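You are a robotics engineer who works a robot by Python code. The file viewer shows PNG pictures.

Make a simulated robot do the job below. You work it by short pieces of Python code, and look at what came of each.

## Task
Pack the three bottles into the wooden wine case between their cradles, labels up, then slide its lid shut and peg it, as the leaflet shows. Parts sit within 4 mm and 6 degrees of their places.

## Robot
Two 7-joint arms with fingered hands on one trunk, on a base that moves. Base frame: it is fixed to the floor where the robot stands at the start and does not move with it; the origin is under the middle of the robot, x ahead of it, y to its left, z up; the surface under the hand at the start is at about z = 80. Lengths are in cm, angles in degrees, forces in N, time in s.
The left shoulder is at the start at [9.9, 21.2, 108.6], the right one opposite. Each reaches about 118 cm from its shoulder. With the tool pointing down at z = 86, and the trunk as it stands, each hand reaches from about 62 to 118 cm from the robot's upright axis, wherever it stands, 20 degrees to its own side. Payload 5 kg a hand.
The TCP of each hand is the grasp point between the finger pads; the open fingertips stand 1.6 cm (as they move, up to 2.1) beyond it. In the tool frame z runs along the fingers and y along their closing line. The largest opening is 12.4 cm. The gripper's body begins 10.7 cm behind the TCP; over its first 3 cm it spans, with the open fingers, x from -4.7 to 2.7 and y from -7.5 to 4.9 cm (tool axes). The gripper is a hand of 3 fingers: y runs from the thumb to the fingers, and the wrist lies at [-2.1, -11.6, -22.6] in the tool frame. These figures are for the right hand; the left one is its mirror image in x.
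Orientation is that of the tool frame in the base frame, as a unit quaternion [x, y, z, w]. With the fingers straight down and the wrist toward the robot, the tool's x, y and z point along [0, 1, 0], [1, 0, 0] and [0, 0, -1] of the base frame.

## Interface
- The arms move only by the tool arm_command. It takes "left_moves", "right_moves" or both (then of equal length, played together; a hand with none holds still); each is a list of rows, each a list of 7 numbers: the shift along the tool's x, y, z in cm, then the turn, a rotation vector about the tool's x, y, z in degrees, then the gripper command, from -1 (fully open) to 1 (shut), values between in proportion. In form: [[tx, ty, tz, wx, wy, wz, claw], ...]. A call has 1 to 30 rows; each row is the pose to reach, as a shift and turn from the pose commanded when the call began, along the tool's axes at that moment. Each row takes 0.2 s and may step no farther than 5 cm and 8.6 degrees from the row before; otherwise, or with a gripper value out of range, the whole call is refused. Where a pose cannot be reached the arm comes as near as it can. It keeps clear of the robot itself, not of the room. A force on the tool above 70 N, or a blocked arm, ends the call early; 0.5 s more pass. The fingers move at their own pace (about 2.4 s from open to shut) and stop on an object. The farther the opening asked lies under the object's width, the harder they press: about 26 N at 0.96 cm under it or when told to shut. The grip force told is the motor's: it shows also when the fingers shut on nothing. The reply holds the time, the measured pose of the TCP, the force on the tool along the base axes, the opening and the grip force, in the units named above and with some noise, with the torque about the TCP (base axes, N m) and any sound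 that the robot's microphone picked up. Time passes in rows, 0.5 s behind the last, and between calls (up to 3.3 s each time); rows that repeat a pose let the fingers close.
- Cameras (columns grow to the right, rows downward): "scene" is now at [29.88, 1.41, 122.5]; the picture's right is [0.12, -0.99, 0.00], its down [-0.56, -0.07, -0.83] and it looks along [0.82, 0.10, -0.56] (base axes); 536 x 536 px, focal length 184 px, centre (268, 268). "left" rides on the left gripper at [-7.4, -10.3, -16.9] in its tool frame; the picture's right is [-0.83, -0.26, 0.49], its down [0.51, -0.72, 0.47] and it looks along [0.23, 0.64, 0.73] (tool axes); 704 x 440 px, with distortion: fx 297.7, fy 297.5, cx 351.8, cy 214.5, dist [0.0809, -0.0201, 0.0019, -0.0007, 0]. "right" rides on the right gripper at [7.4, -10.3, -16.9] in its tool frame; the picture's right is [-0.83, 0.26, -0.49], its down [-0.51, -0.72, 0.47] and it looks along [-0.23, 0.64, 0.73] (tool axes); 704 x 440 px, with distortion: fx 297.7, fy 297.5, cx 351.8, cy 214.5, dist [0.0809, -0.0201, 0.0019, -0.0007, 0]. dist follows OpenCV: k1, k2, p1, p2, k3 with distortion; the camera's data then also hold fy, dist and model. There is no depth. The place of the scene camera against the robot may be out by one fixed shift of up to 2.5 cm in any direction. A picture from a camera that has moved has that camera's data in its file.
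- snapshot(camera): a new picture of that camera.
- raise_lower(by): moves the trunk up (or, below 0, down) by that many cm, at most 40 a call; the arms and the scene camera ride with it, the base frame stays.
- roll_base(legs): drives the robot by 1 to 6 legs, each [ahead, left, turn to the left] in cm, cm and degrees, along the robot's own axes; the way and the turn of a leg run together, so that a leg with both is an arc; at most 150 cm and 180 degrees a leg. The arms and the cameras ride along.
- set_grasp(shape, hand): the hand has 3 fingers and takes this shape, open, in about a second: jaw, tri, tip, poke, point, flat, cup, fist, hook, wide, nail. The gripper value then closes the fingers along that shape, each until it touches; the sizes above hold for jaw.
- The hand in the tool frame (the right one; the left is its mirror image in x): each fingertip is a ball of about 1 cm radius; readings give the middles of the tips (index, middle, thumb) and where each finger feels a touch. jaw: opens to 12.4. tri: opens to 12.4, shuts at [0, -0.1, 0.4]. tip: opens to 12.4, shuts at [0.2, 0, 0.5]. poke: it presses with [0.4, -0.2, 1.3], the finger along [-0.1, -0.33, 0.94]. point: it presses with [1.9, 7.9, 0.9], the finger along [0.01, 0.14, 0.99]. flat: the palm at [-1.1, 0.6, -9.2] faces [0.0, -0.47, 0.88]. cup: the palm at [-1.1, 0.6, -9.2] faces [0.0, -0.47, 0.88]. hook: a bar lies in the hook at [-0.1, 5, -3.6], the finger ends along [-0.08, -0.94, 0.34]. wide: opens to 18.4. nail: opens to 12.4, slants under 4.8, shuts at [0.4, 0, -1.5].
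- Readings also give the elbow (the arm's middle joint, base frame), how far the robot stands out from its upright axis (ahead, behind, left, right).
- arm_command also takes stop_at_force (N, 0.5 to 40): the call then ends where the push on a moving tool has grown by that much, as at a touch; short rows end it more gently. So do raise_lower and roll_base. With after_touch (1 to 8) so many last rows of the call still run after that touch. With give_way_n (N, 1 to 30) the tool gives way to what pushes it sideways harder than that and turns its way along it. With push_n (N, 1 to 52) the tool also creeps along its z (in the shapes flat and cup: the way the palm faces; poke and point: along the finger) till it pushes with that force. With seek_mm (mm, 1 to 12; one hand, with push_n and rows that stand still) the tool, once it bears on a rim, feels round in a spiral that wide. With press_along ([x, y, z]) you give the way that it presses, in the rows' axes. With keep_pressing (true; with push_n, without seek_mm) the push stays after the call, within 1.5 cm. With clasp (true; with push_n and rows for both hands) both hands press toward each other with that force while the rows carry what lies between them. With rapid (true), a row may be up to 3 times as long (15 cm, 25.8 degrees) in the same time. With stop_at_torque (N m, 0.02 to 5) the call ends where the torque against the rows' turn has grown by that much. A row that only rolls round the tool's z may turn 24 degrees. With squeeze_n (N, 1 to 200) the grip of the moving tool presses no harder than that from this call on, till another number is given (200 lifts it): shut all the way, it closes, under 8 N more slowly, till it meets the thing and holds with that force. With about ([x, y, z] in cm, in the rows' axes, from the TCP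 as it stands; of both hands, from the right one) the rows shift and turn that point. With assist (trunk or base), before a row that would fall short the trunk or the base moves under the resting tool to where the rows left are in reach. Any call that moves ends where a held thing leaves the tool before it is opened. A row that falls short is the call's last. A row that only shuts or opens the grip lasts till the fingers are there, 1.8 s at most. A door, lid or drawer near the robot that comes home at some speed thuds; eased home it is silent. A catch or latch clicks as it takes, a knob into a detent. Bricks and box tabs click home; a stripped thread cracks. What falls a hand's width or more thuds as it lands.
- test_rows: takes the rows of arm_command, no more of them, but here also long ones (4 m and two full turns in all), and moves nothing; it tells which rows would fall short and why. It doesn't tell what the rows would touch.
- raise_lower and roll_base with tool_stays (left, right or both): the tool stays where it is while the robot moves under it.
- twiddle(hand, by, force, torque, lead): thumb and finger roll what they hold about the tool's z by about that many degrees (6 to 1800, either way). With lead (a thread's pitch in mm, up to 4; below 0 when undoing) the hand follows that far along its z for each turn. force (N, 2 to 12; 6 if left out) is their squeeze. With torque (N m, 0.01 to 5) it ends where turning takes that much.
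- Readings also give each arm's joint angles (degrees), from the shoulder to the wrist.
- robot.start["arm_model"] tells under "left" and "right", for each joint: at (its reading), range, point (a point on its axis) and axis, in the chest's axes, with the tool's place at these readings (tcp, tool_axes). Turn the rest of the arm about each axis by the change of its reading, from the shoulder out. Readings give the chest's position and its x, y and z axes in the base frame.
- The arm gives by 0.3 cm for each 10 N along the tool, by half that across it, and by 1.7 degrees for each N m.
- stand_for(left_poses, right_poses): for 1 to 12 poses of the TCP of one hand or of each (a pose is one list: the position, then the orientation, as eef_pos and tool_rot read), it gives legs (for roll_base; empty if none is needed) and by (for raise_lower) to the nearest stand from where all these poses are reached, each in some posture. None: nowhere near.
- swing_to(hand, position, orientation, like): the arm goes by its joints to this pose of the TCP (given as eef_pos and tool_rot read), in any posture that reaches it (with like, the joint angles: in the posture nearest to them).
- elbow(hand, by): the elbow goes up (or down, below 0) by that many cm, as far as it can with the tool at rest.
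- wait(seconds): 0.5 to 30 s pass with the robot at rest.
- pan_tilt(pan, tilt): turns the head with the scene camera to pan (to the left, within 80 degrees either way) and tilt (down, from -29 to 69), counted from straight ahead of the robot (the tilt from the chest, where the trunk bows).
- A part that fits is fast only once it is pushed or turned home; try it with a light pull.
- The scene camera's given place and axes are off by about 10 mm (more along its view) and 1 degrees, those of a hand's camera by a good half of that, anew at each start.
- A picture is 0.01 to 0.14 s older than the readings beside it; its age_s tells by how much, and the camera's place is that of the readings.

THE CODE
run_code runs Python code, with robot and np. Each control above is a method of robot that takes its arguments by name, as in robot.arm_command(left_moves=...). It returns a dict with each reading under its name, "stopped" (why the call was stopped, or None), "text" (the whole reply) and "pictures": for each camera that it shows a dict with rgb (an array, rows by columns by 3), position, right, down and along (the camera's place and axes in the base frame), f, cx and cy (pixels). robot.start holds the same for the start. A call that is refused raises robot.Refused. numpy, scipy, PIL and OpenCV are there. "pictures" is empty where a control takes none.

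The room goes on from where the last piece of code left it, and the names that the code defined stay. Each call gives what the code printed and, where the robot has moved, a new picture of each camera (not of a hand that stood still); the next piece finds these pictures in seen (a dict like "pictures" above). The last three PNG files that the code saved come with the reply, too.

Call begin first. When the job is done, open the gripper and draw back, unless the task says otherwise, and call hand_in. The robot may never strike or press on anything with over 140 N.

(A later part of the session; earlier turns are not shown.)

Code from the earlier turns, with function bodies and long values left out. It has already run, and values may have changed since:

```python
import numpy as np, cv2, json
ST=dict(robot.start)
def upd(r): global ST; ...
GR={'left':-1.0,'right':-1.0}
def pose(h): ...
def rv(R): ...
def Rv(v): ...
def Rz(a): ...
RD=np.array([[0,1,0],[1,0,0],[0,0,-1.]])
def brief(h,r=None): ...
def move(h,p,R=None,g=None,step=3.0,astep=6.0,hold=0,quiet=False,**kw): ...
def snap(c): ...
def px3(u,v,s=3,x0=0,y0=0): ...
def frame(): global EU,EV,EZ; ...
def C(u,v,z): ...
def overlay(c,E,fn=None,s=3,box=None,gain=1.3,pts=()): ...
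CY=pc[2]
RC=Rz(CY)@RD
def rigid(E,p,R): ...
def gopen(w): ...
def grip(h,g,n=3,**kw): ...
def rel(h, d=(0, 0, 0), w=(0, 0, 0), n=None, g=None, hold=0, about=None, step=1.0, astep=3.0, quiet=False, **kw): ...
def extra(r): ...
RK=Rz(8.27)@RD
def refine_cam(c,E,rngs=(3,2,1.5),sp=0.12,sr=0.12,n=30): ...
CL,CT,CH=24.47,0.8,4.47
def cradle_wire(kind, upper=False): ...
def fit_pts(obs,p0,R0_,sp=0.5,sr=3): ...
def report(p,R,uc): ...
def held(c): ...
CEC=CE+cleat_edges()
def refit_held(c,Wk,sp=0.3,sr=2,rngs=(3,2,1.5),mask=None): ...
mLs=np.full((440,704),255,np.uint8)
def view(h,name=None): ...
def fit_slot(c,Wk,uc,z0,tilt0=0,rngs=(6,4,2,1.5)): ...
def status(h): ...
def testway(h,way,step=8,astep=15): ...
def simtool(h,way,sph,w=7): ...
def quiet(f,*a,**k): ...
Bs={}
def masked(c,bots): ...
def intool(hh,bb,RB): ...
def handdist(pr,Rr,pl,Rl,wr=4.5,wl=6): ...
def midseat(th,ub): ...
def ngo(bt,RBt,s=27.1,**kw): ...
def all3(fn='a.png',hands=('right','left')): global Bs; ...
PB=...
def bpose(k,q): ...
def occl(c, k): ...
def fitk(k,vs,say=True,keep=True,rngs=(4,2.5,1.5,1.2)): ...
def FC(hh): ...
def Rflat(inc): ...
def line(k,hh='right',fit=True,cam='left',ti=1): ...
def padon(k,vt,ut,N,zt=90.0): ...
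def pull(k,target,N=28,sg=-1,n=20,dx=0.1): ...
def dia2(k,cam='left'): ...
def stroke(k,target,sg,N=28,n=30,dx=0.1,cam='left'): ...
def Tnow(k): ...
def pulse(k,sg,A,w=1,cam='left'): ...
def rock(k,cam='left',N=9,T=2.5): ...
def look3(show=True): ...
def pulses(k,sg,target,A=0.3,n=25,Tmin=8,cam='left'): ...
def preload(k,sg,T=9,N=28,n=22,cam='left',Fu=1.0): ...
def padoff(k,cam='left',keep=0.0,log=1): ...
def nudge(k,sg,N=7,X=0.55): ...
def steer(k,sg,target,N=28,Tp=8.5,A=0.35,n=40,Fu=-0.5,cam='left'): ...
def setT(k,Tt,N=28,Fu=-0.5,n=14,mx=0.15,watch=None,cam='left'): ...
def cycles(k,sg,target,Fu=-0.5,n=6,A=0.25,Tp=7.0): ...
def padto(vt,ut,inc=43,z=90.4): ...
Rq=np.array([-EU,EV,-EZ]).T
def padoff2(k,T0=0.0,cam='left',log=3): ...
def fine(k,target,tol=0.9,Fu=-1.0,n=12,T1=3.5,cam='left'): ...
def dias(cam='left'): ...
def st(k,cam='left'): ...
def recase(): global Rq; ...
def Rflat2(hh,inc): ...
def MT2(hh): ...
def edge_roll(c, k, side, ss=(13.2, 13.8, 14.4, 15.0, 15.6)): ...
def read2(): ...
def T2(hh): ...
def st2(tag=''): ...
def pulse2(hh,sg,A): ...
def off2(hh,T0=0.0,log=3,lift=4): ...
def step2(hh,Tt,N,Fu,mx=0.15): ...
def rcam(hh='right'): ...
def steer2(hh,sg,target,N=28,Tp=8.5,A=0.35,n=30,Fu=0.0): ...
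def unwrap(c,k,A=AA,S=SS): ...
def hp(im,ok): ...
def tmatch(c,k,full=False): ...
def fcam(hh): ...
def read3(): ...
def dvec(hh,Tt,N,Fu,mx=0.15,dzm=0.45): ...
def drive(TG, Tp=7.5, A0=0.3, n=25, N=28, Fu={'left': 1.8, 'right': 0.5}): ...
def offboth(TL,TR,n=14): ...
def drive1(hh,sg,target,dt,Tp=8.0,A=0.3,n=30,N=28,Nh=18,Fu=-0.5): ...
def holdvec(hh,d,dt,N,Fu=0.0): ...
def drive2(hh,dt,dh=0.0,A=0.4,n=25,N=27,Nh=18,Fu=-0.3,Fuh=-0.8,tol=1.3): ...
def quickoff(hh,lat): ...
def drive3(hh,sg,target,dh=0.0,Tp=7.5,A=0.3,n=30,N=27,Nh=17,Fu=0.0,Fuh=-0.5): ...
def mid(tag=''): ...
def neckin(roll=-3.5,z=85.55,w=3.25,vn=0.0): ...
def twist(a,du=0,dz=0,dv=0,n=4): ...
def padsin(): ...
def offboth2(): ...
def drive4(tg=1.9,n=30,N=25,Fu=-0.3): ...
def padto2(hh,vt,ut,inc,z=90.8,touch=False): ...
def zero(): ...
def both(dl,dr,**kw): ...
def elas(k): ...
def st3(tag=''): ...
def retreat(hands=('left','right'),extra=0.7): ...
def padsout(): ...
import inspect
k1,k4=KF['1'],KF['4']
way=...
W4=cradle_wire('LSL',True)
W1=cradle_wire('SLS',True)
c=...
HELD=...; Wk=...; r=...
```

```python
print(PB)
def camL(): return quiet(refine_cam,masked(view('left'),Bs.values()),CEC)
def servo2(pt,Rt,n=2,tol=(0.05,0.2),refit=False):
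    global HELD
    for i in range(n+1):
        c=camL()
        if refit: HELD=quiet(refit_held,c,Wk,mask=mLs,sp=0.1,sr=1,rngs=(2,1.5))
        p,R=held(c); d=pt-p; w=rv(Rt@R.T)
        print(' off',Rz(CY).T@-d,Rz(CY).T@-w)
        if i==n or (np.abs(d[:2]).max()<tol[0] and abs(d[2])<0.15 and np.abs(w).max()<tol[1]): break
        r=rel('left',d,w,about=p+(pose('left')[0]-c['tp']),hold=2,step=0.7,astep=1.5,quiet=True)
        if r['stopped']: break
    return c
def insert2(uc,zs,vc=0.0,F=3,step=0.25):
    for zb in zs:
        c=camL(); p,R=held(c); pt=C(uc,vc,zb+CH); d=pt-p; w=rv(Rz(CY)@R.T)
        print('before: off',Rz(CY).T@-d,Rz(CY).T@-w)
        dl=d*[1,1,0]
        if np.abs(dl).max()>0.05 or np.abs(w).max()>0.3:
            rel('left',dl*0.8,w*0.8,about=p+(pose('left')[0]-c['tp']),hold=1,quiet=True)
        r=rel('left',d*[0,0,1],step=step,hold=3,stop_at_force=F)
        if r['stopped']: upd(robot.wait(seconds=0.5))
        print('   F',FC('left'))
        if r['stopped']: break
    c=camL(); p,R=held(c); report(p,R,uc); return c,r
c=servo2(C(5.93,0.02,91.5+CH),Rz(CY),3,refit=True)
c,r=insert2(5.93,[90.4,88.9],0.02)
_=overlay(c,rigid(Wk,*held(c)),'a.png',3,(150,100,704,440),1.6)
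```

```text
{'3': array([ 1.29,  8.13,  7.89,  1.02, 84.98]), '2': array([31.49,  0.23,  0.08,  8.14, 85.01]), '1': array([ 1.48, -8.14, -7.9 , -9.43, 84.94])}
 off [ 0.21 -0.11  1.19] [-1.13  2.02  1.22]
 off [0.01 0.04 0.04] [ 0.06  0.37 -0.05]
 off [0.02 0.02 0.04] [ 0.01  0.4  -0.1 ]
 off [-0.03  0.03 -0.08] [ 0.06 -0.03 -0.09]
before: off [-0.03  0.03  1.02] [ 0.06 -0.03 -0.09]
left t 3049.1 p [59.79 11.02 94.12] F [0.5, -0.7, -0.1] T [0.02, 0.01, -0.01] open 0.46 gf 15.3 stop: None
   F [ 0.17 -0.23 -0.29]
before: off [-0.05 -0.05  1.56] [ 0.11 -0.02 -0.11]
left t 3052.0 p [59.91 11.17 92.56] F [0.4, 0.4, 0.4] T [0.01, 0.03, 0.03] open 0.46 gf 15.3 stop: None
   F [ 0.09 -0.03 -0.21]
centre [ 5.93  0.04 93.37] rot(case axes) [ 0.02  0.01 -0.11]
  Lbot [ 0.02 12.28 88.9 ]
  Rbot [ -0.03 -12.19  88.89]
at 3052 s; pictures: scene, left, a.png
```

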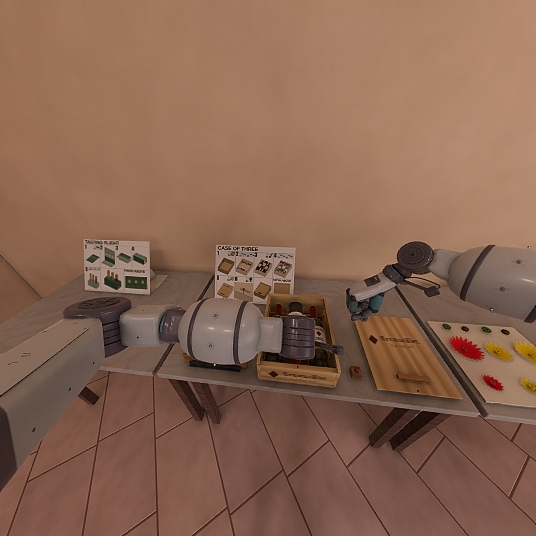

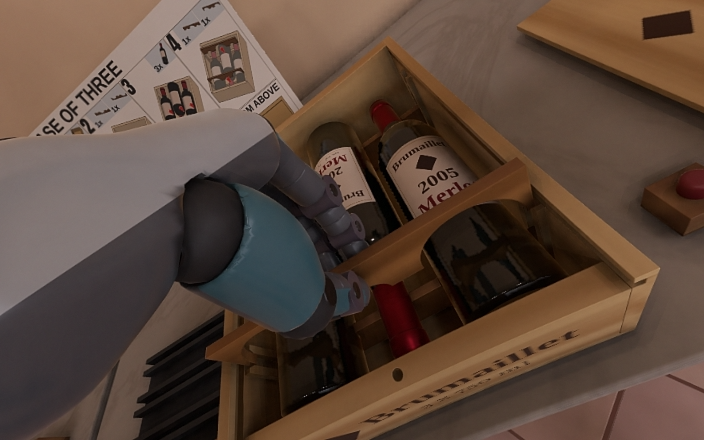

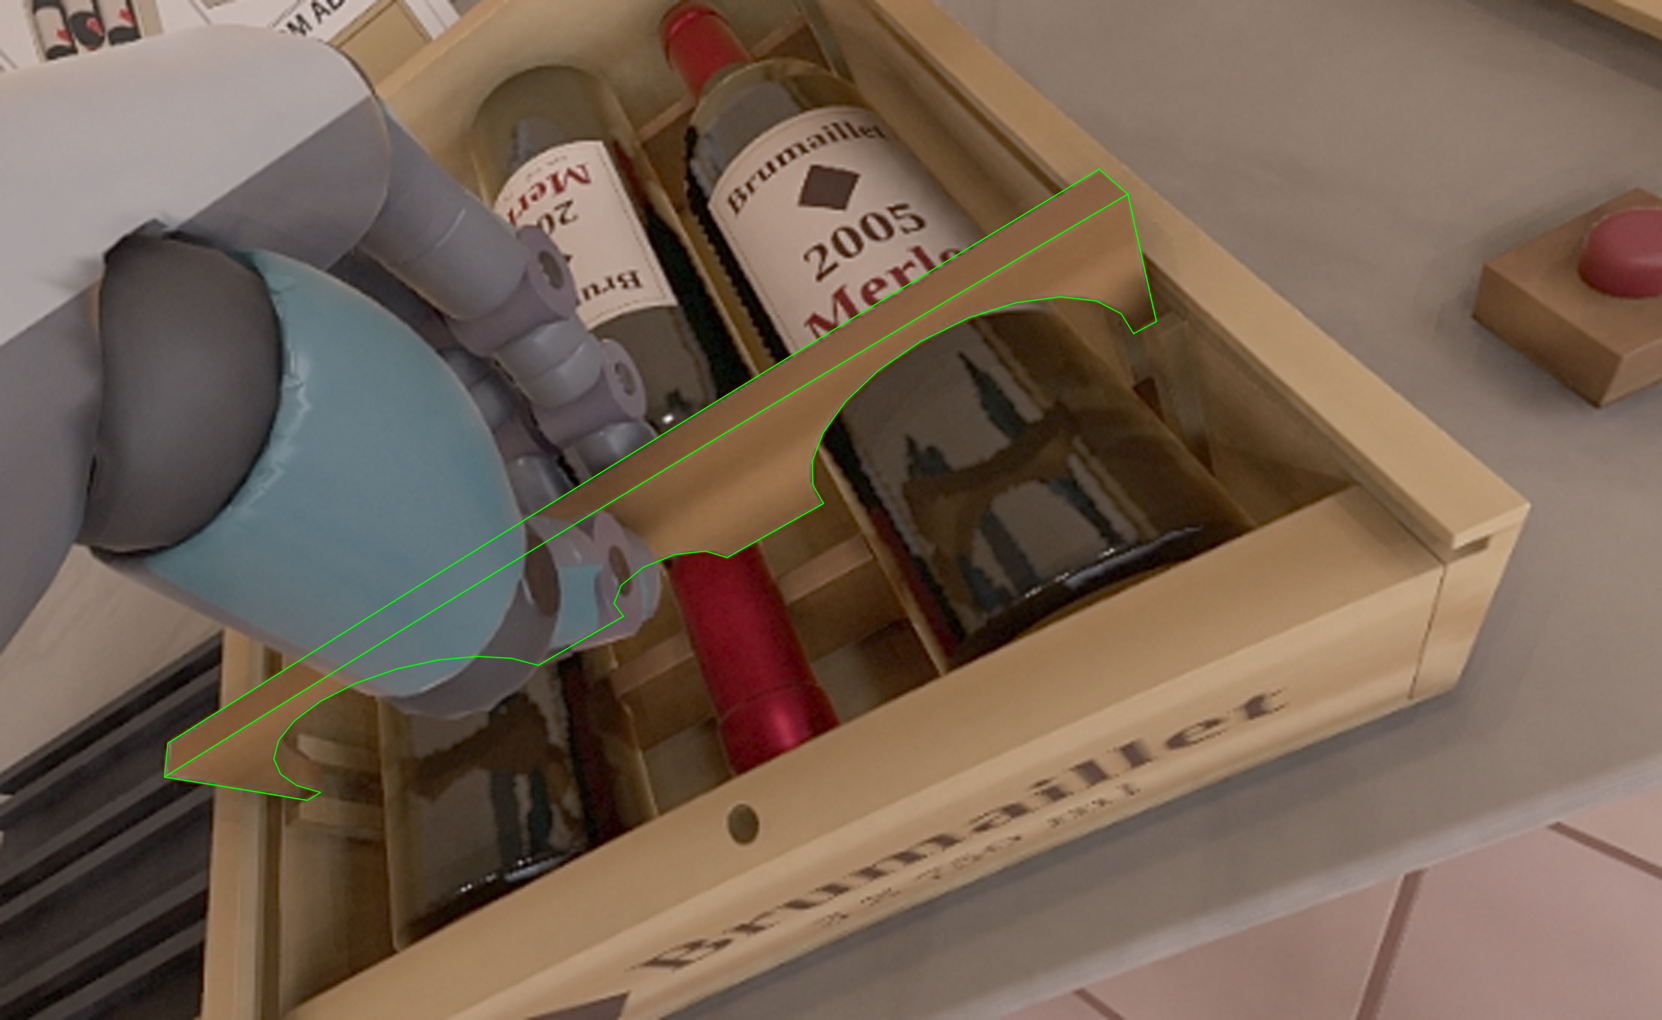

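```python
c,r=insert2(5.93,[87.2,85.75],0.02)
if not r['stopped']:
    for i in range(6):
        r=rel('left',[0,0,-0.12],n=1,hold=4,quiet=True); F=FC('left'); print(pose('left')[0][2],F)
        if F[2]>1.2: break
c=camL(); report(*held(c),5.93)
_=overlay(c,rigid(Wk,*held(c)),'a.png',3,(150,100,704,440),1.6)
```

```text
before: off [-0.    0.02  1.7 ] [ 0.02  0.   -0.11]
left t 3054.2 p [59.88 11.25 90.85] F [-1.2, 0.3, 0.0] T [0.01, -0.01, 0.02] open 0.46 gf 15.5 stop: None
   F [-0.1   0.11 -0.2 ]
before: off [-0.08  0.02  1.44] [ 0.02 -0.06 -0.09]
left t 3056.8 p [59.91 11.14 89.44] F [-2.6, 0.1, 0.6] T [0.0, 0.01, 0.04] open 0.47 gf 15.1 stop: None
   F [-2.87  0.34  1.27]
centre [ 5.88  0.   90.32] rot(case axes) [-0.02 -0.12 -0.13]
  Lbot [-0.01 12.24 85.85]
  Rbot [ -0.07 -12.23  85.86]
89.35 [-1.35  0.63 -0.4 ]
89.18 [-1.24  0.26  0.01]
89.04 [-0.18 -0.   -0.49]
88.97 [ 0.07 -0.07 -0.34]
88.86 [-0.19 -0.06  0.09]
88.83 [ 0.09 -0.02  2.24]
centre [ 6.    0.01 89.6 ] rot(case axes) [ 0.09 -0.04 -0.1 ]
  Lbot [ 0.1  12.25 85.15]
  Rbot [  0.05 -12.22  85.11]
at 3063 s; pictures: scene, left, a.png
```

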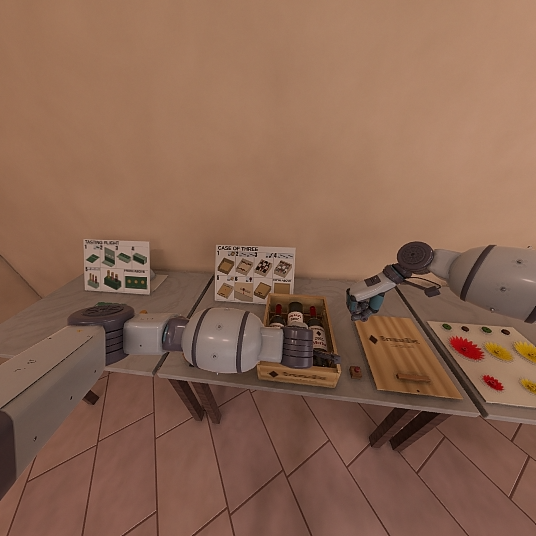

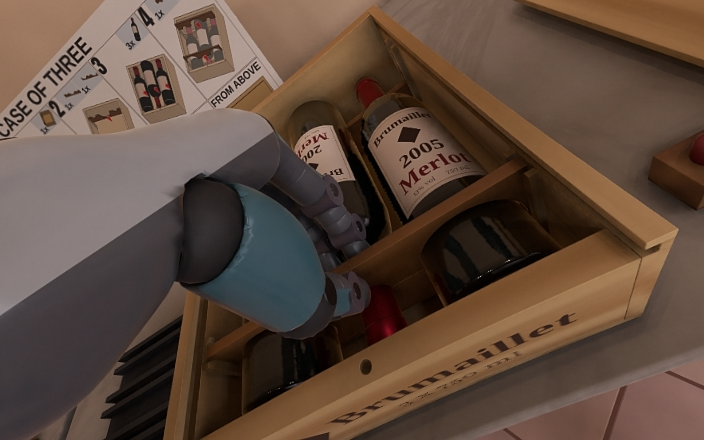

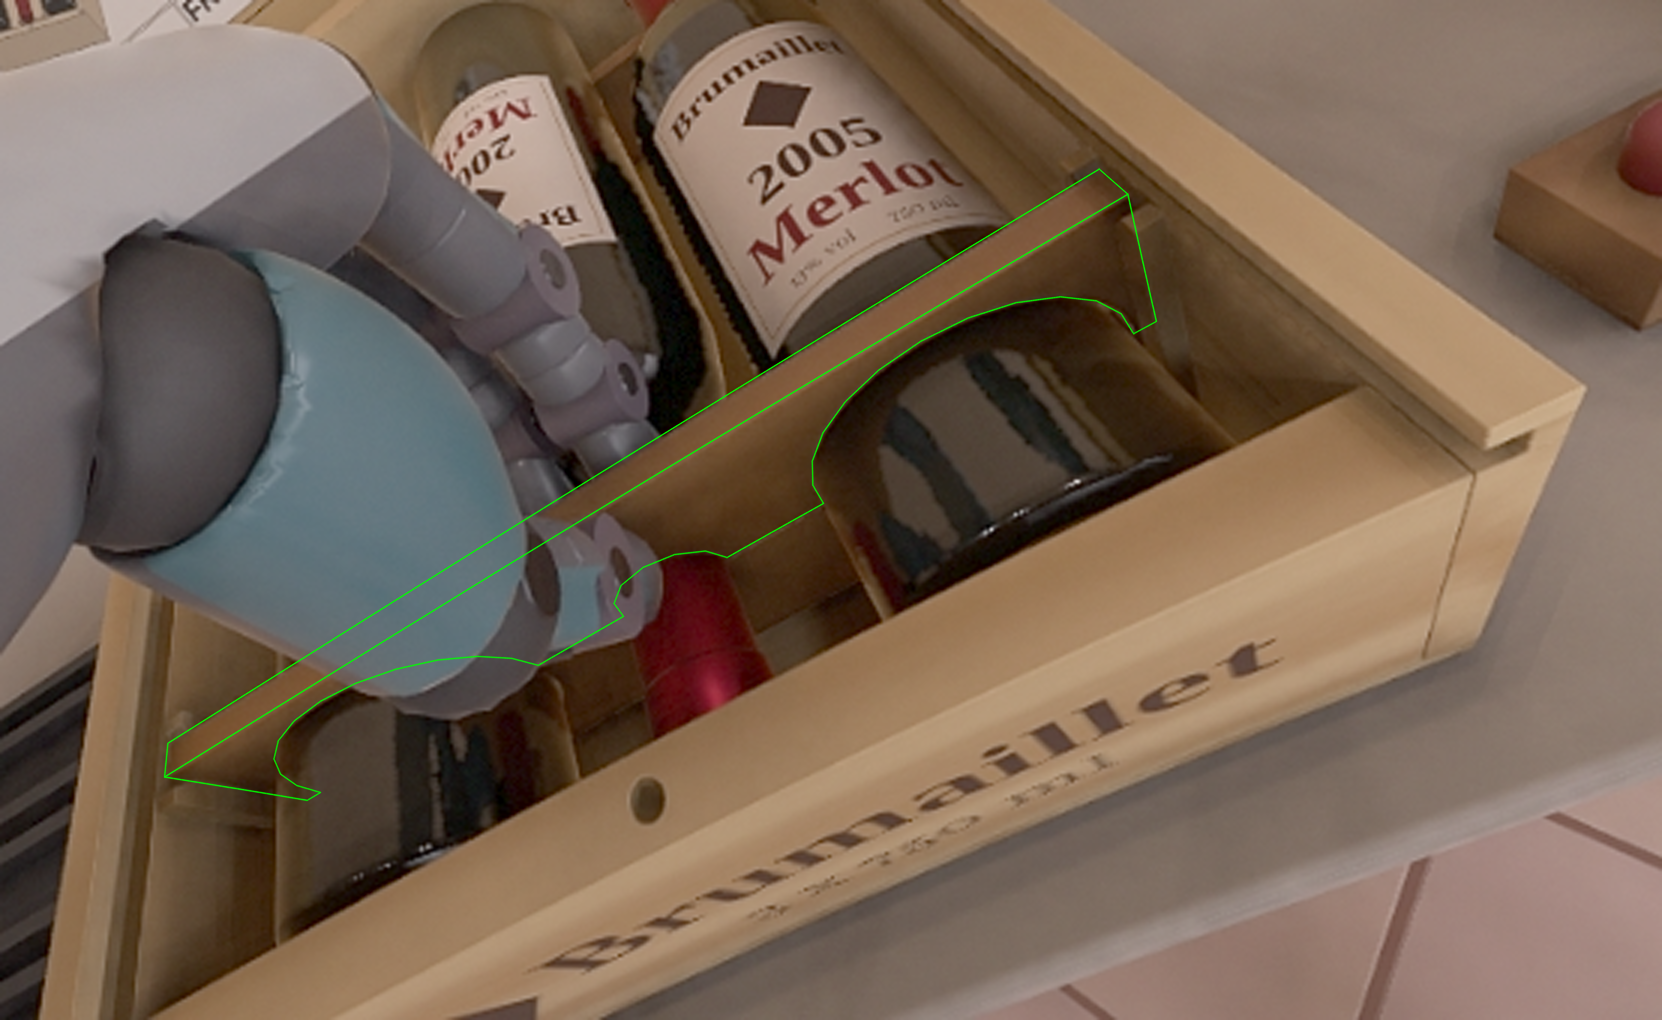

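```python
grip('left',gopen(1.6),4)
r=rel('left',[0,0,3],step=0.5,stop_at_force=4)
r=rel('left',[0,0,9],step=2.5)
c=camL(); pf,mod=fit_slot(c,Wk,5.93,89.6); print('front upper',pf)
g1=k1[:3]+Rz(k1[3])@np.array([0,5.0,0])
move('left',g1+[0,0,15],RK)
upd(robot.set_grasp(shape='flat',hand='right')); GR['right']=-1
move('right',C(20.3,-14,101),Rq,hold=3)
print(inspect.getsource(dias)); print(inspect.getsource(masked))
cr=rcam('right'); print(dias(cr))
r=move('left',g1+[0,0,9],RK,hold=3); status('left')
c=view('left','Lh0')
_=overlay(c,rigid(W1,k1[:3],Rz(k1[3])),'a.png',3,(200,40,704,440),1.5)
```

```text
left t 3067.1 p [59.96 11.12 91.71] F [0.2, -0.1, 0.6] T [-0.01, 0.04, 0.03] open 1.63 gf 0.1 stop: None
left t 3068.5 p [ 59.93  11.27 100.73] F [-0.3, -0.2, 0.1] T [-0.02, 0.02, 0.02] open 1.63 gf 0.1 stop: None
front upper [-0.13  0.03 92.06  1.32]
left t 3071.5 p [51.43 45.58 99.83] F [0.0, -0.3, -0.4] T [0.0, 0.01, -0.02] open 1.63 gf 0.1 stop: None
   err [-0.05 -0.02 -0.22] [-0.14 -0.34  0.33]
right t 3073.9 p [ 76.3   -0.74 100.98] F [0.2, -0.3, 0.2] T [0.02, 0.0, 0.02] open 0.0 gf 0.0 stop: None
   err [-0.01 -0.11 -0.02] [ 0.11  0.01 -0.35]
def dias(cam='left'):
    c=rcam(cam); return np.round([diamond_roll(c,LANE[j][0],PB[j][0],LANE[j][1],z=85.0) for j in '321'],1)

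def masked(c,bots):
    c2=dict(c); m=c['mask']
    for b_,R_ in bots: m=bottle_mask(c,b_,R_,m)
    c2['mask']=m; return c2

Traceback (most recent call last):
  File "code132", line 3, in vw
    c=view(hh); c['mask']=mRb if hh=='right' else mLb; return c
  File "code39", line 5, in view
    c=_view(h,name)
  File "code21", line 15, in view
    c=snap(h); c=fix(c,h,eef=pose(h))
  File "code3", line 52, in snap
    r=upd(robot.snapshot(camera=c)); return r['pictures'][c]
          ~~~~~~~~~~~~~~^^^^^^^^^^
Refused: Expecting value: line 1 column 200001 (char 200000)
at 3074 s; pictures: scene, right, left
```

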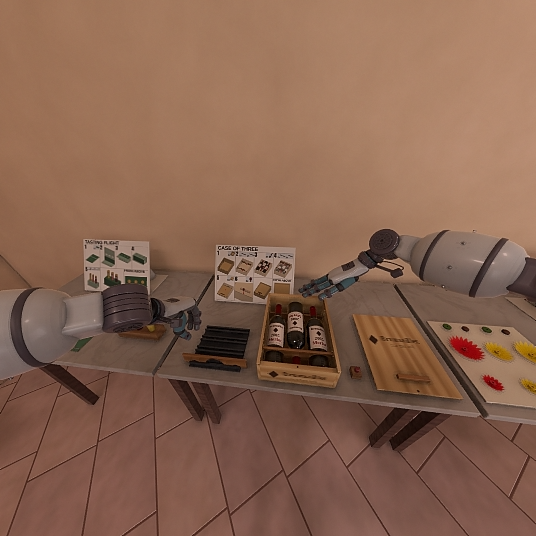

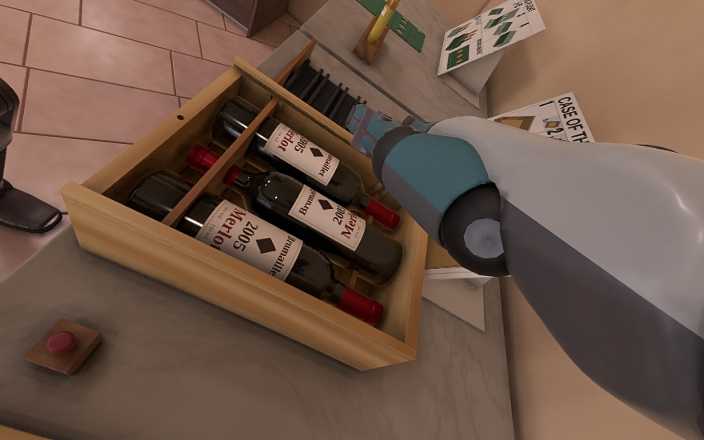

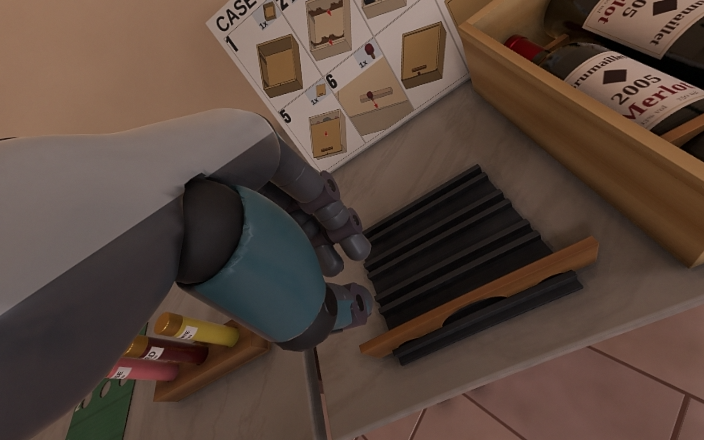

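```python
_snap=snap
def snap(c_):
    for i in range(4):
        try: return _snap(c_)
        except robot.Refused as e: print('snapshot retry',str(e)[:50])
    raise RuntimeError('no picture')
print(ST['right_shape'],ST['right_opening'],ST['right_fingertips'])
cr=rcam('right'); print(dias('right'),dias('right'))
overlay(cr,rigid(W4,C(5.93,0,89.6),Rz(CY)),'b.png',4,(60,40,440,340),1.5)
r=move('left',g1+[0,0,9],RK,hold=3); status('left')
c=view('left','Lh0')
_=overlay(c,rigid(W1,k1[:3],Rz(k1[3])),'a.png',3,(200,40,704,440),1.5)
```

```text
flat 0.0 [[1.6, 11.79, -3.0], [-1.45, 13.06, -2.43], [5.06, 6.92, -5.8]]
[ 3.  10.7 -7.5] [ 2.9 10.6 -7.6]
left t 3075.2 p [51.55 45.44 94.14] F [-0.1, 0.2, -1.1] T [-0.01, -0.01, -0.03] open 1.63 gf 0.0 stop: None
   err [ 0.07 -0.16  0.09] [-0.26  0.22 -0.24]
left q [75.6, 77.2, -87.0, 129.7, 34.4, -57.2, 68.7] elbow [7.94, 74.29, 128.96] arm clr (np.float64(23.13), 'rack', 8)
at 3075 s; pictures: scene, left, b.png, a.png
```

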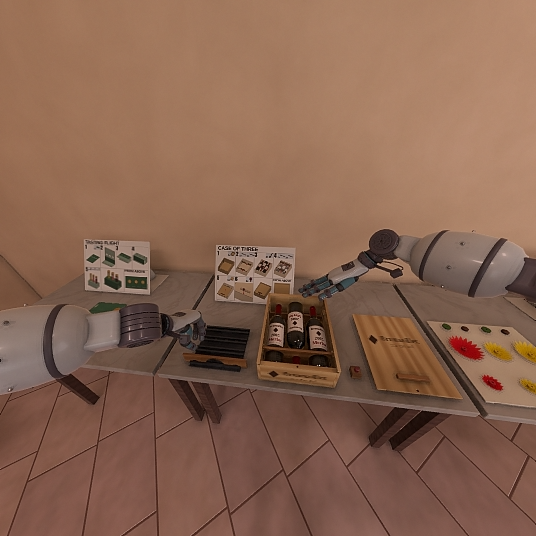

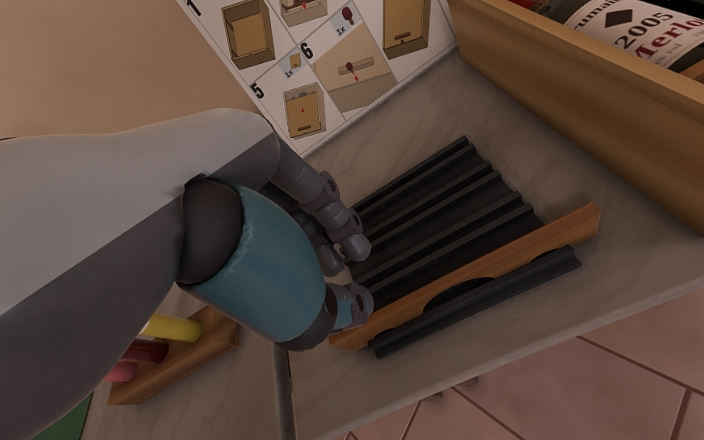

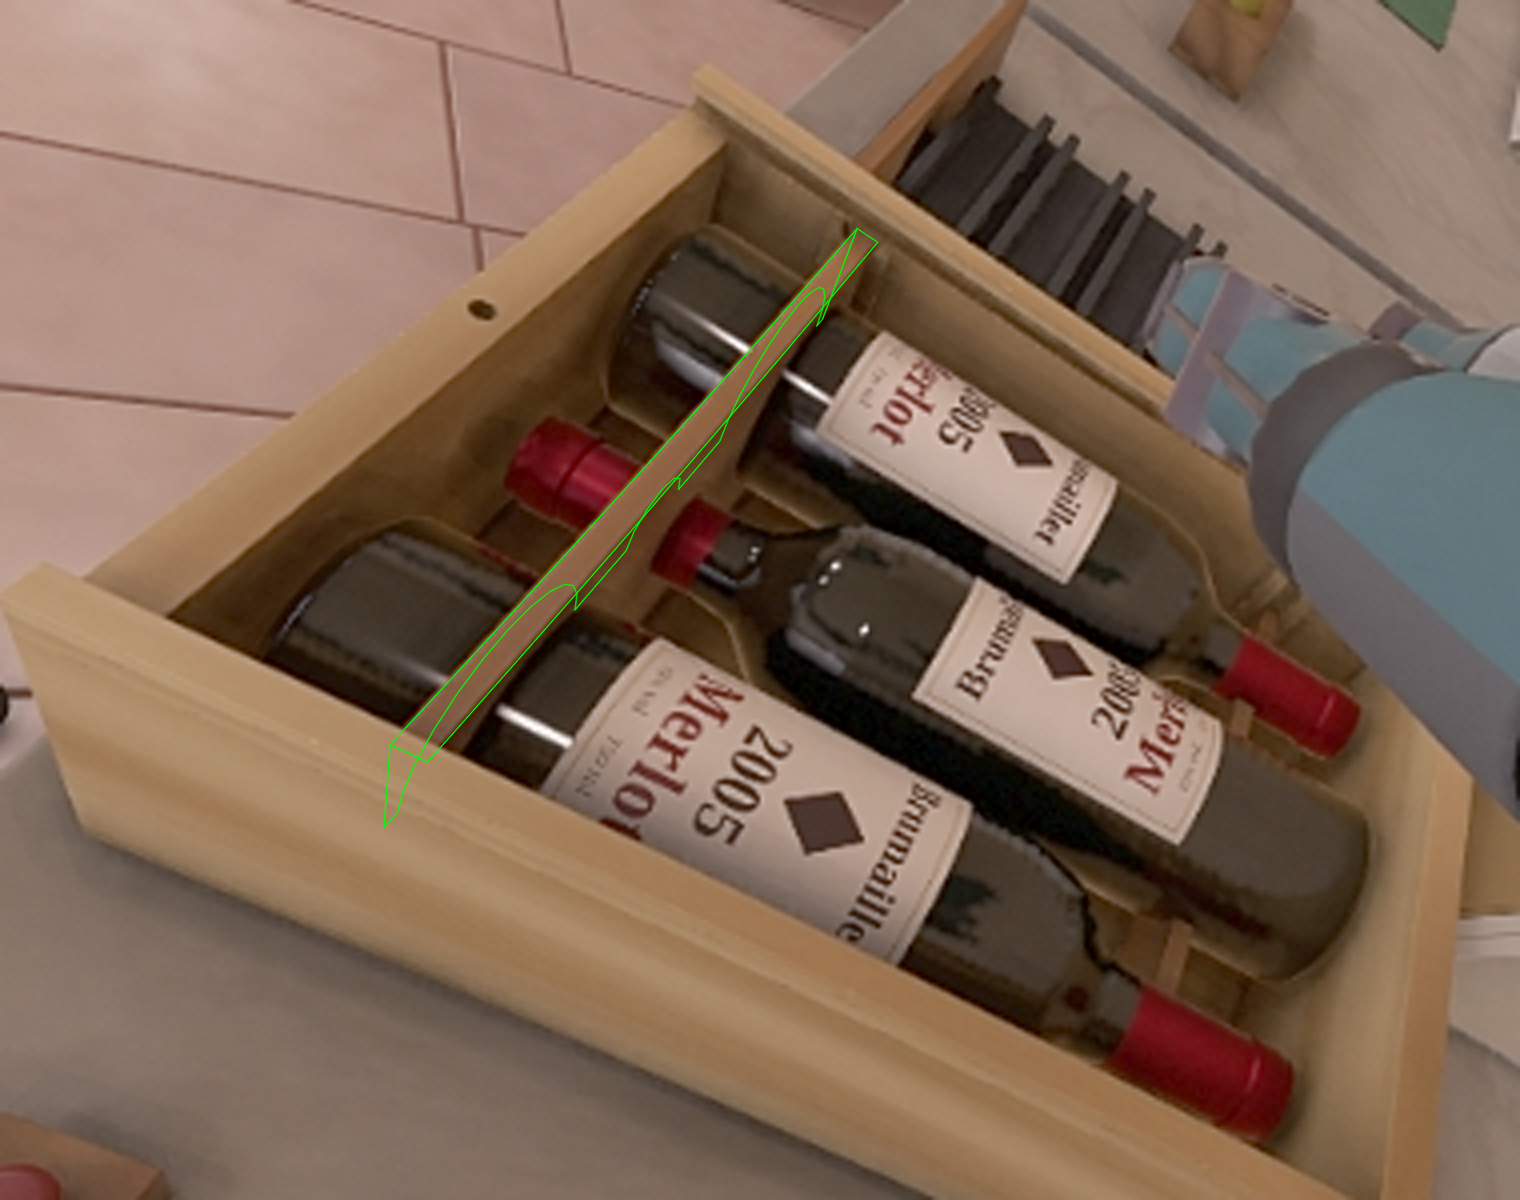

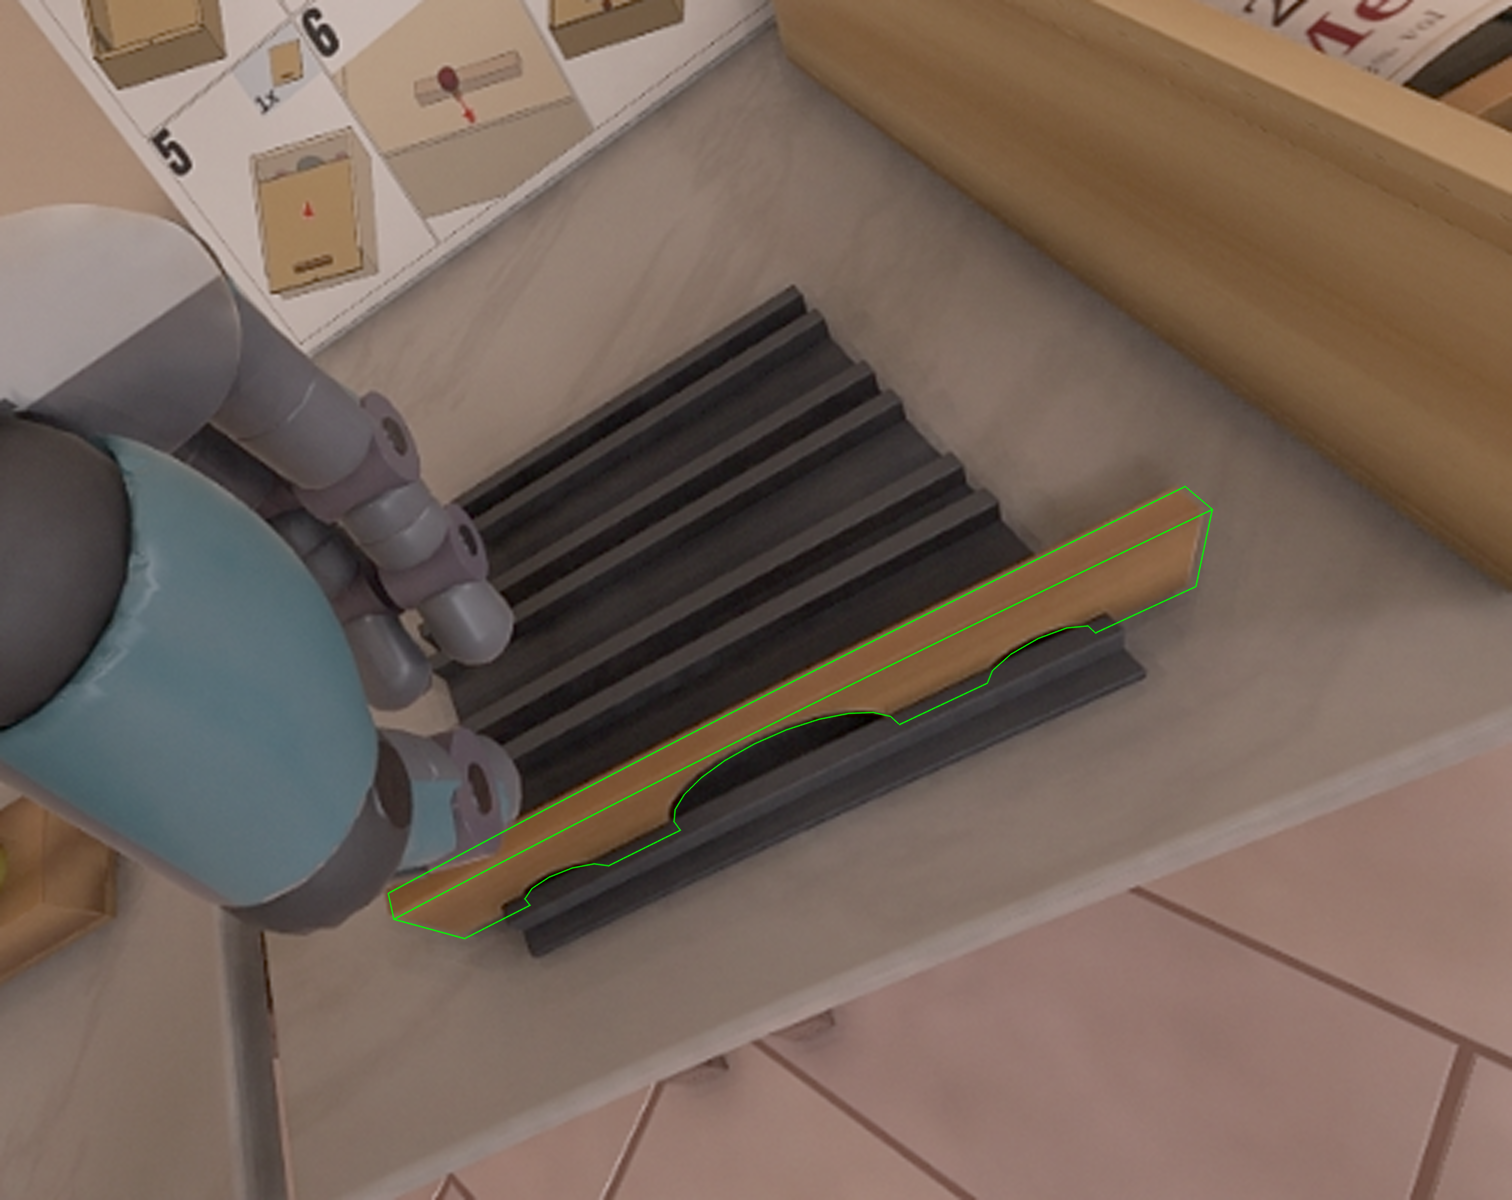

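```python
move('right',C(14,-22,101),Rq)
upd(robot.set_grasp(shape='fist',hand='right')); GR['right']=-1
RK1=Rv(-6*EV)@Rz(k1[3])@RD
g1=k1[:3]+Rz(k1[3])@np.array([-0.05,5.1,0])
r=move('left',g1+[0,0,3.0],RK1,hold=2)
r=move('left',g1+[0,0,-0.6],RK1,step=0.5,hold=2,stop_at_force=3)
if not r['stopped']:
    r=grip('left',1,4,squeeze_n=15); brief('left',r); extra(r)
    pg,Rg=pose('left'); HELD=dict(p=Rg.T@(k1[:3]-pg),R=Rg.T@Rz(k1[3])); print(HELD['p']); Wk=W1
    r=rel('left',[0,0,2.5],step=0.5,stop_at_force=5)
    if not r['stopped']:
        r=rel('left',[0,0,13],step=2,hold=2); extra(r)
    c=view('left','Lh1'); HELD=refit_held(c,Wk,mask=mLs,sp=0.3,sr=4,rngs=(6,4,2,1.5)); _=overlay(c,rigid(Wk,*held(c)),'a.png',3,(200,40,704,440),1.8)
```

```text
right t 3076.5 p [ 71.16  -9.31 101.03] F [-0.3, -0.6, 0.1] T [-0.01, 0.0, 0.0] open 0.0 gf 0.1 stop: None
   err [-0.12  0.17  0.03] [ 0.02 -0.23  0.11]
left t 3078.7 p [51.35 45.69 87.96] F [-0.7, -0.2, 0.5] T [0.02, 0.02, 0.03] open 1.63 gf 0.0 stop: None
   err [-0.07 -0.   -0.09] [0.18 0.16 0.01]
left t 3080.9 p [51.43 45.8  84.39] F [-0.4, -0.3, -0.1] T [-0.02, 0.0, -0.01] open 1.63 gf 0.0 stop: None
   err [ 0.01  0.11 -0.06] [ 0.18  0.16 -0.08]
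left t 3082.3 p [51.43 45.79 84.4 ] F [0.2, -0.6, -0.1] T [0.01, 0.03, 0.05] open 0.21 gf 15.1 stop: None
  | left_mean force: [0.5, 0.03, 0.29]
  | left_fingertips: [[-1.33, 1.08, 0.41], [1.22, 0.88, 0.35], [0.02, -1.31, 0.23]]
  | left_touch: [[-1.28, 0.33, 0.48], [1.23, 0.34, 0.37], [0.03, -0.5, 0.42]]
  | right_mean force: [0.07, -0.08, -0.13]
  | right_fingertips: [[0.78, -0.57, -7.03], [-1.4, -0.94, -6.88], [2.73, 2.12, -2.36]]
[-5.19  0.09 -0.66]
left t 3083.8 p [51.26 45.7  87.06] F [-0.1, -0.1, -0.1] T [0.03, 0.0, 0.0] open 0.22 gf 15.0 stop: None
left t 3085.8 p [51.35 45.74 99.89] F [-0.1, -0.1, 0.2] T [-0.01, 0.01, 0.0] open 0.22 gf 14.8 stop: None
  | left_mean force: [0.16, -0.02, 0.32]
  | left_fingertips: [[-1.42, 0.86, 0.52], [1.22, 0.88, 0.35], [0.02, -1.31, 0.23]]
  | left_touch: [[-1.18, 0.31, 0.47], [1.26, 0.29, 0.45], [0.03, -0.53, 0.39]]
  | right_mean force: [-0.41, 0.09, -0.32]
  | right_fingertips: [[0.78, -0.57, -7.03], [-1.4, -0.94, -6.88], [2.73, 2.12, -2.36]]
held refit [ 0.33 -0.07 -0.07  0.89  6.49 -0.7 ] 49 0.21
at 3086 s; pictures: scene, right, left, a.png
```

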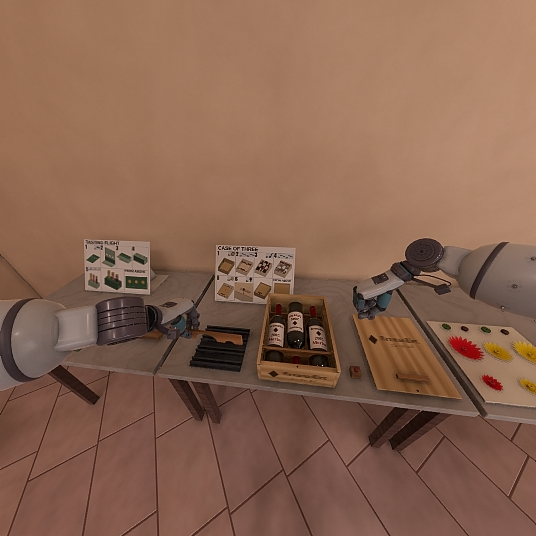

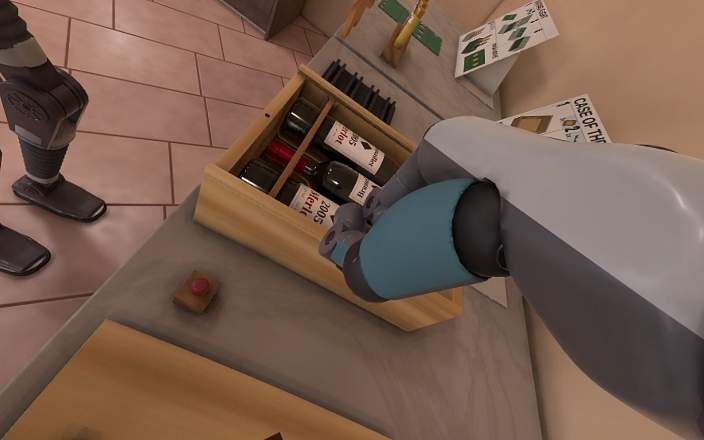

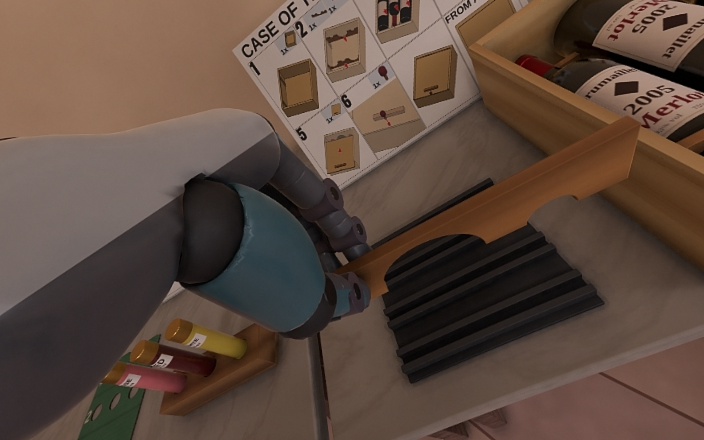

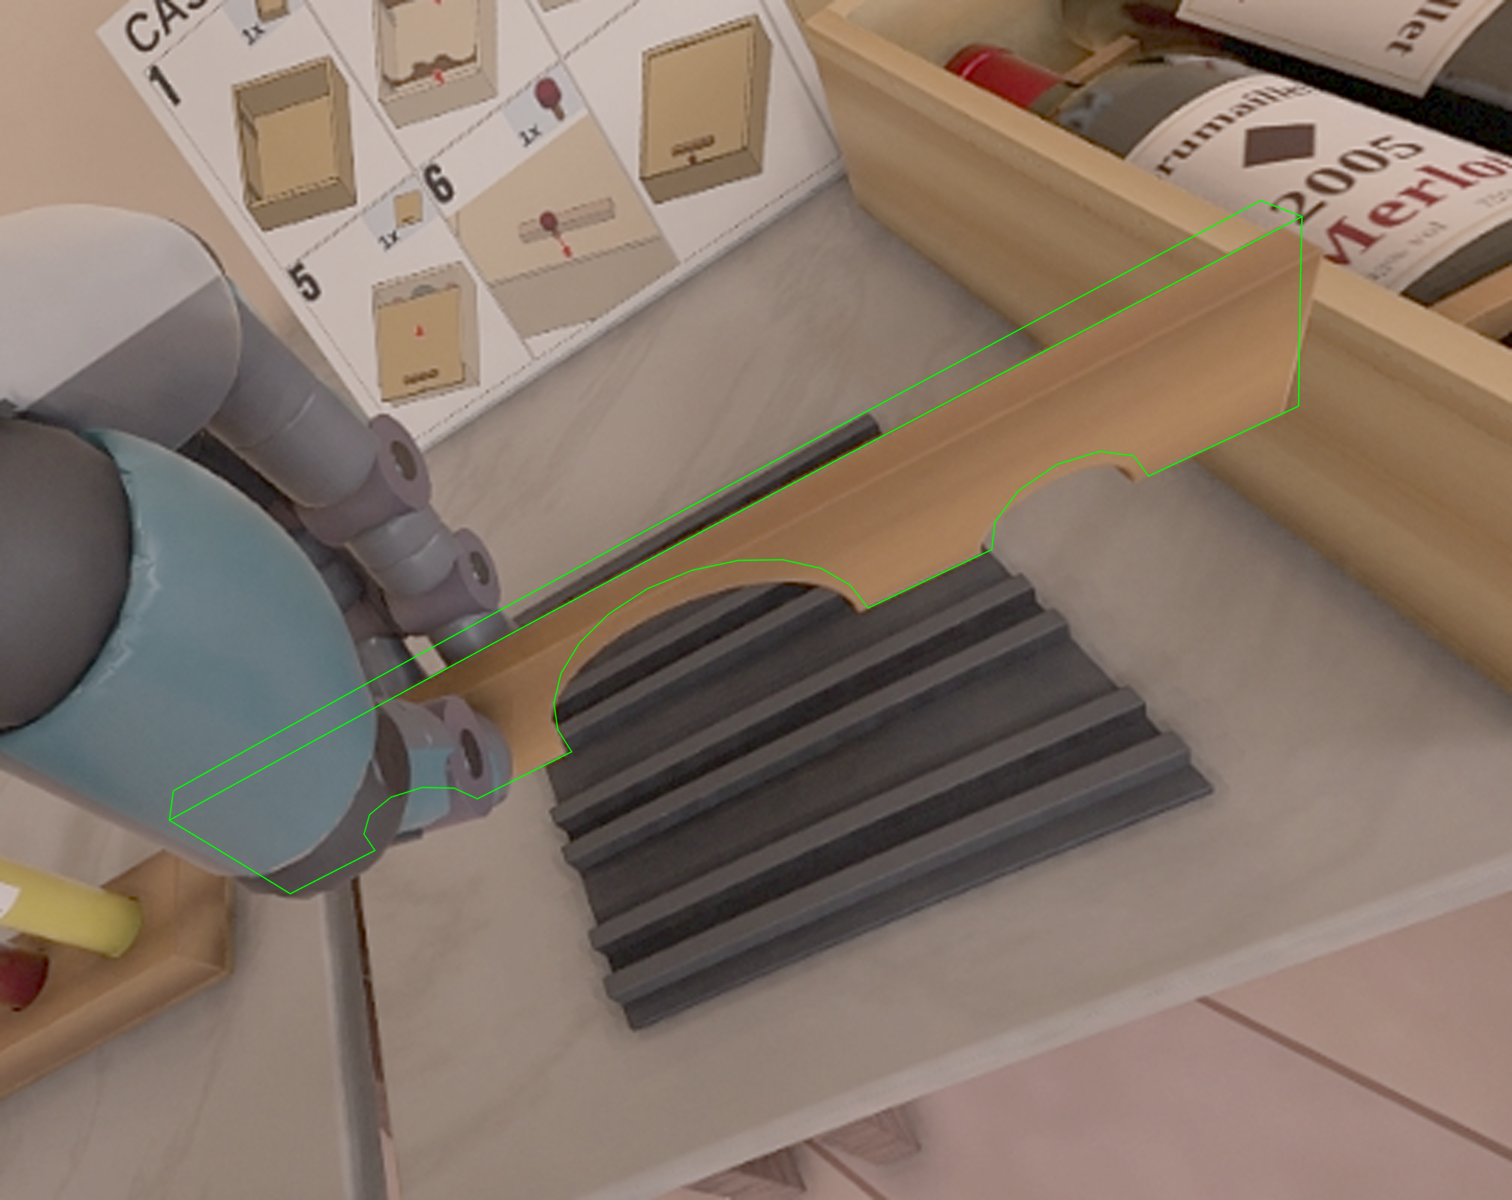

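```python
h=CL/2; t=CT/2
ql=lambda u,v:px3(u,v,3,200,40)
obs=[(c,(-t,-h,0),ql(1323,255)),(c,(t,-h,0),ql(1291,228)),(c,(-t,-h,-CH),ql(1283,411)),(c,(-t,-9.55,-CH),ql(1137,482)),(c,(-t,-6.45,-CH),ql(983,552)),(c,(-t,-3.75,-CH),ql(858,610)),(c,(-t,3.75,-CH),ql(568,752))]
pk,Rk=fit_pts(obs,c['tp']+c['tR']@np.array([-5.19,0,-0.66]),Rz(k1[3]))
HELD=dict(p=c['tR'].T@(pk-c['tp']),R=c['tR'].T@Rk); print(HELD['p'],rv(Rk@Rz(k1[3]).T))
HELD=refit_held(c,Wk,mask=mLs,sp=0.1,sr=1,rngs=(2,1.5)); print(HELD['p'])
RC1=Rv(-6*EV)@RC
move('left',C(14,14,101),RC1,step=2)
r=move('left',C(26.8,5.2,97),RC1,step=2,hold=3); status('left')
print('hand gap',handdist(*pose('right'),*pose('left')))
cl=camL(); cr=rcam('right'); pk,Rk=held(cl); report(pk,Rk,26.8)
overlay(cl,rigid(Wk,pk,Rk),'a.png',3,(150,30,704,440),1.6); _=overlay(cr,rigid(Wk,pk,Rk),'b.png',4,(250,0,630,260),1.5)
```

```text
pts resid [ 1.8 -0.5 -1.6 -0.   0.2  0.5 -0.6 -0.2 -0.7  0.5  0.4  0.2  0.5 -0.4]
[-5.09 -0.29 -0.37] [ 1.63 -4.94 -1.56]
held refit [0.02 0.02 0.09 0.08 1.   0.08] 93 0.2
[-5.07 -0.25 -0.46]
left t 3089.0 p [ 65.93  26.23 101.12] F [-0.1, 0.1, -0.7] T [0.04, 0.0, 0.01] open 0.21 gf 14.8 stop: None
   err [0.04 0.12 0.12] [-0.11 -0.35  0.15]
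left t 3091.4 p [79.76 19.42 97.22] F [0.1, 0.3, -0.7] T [0.03, -0.02, 0.01] open 0.14 gf 15.2 stop: None
   err [-0.1   0.09  0.22] [-0.05 -0.1   0.32]
left q [84.1, 31.1, -84.4, 98.1, 31.9, -72.4, 73.8] elbow [39.29, 54.73, 121.06] arm clr (np.float64(18.89), 'caseL', 8)
hand gap (np.float64(11.4), 12, 18)
centre [26.46  0.12 97.59] rot(case axes) [ 0.86 -4.31 -1.1 ]
  Lbot [ 0.22 12.42 93.32]
  Rbot [ -0.24 -12.05  92.94]
at 3091 s; pictures: scene, left, a.png, b.png
```

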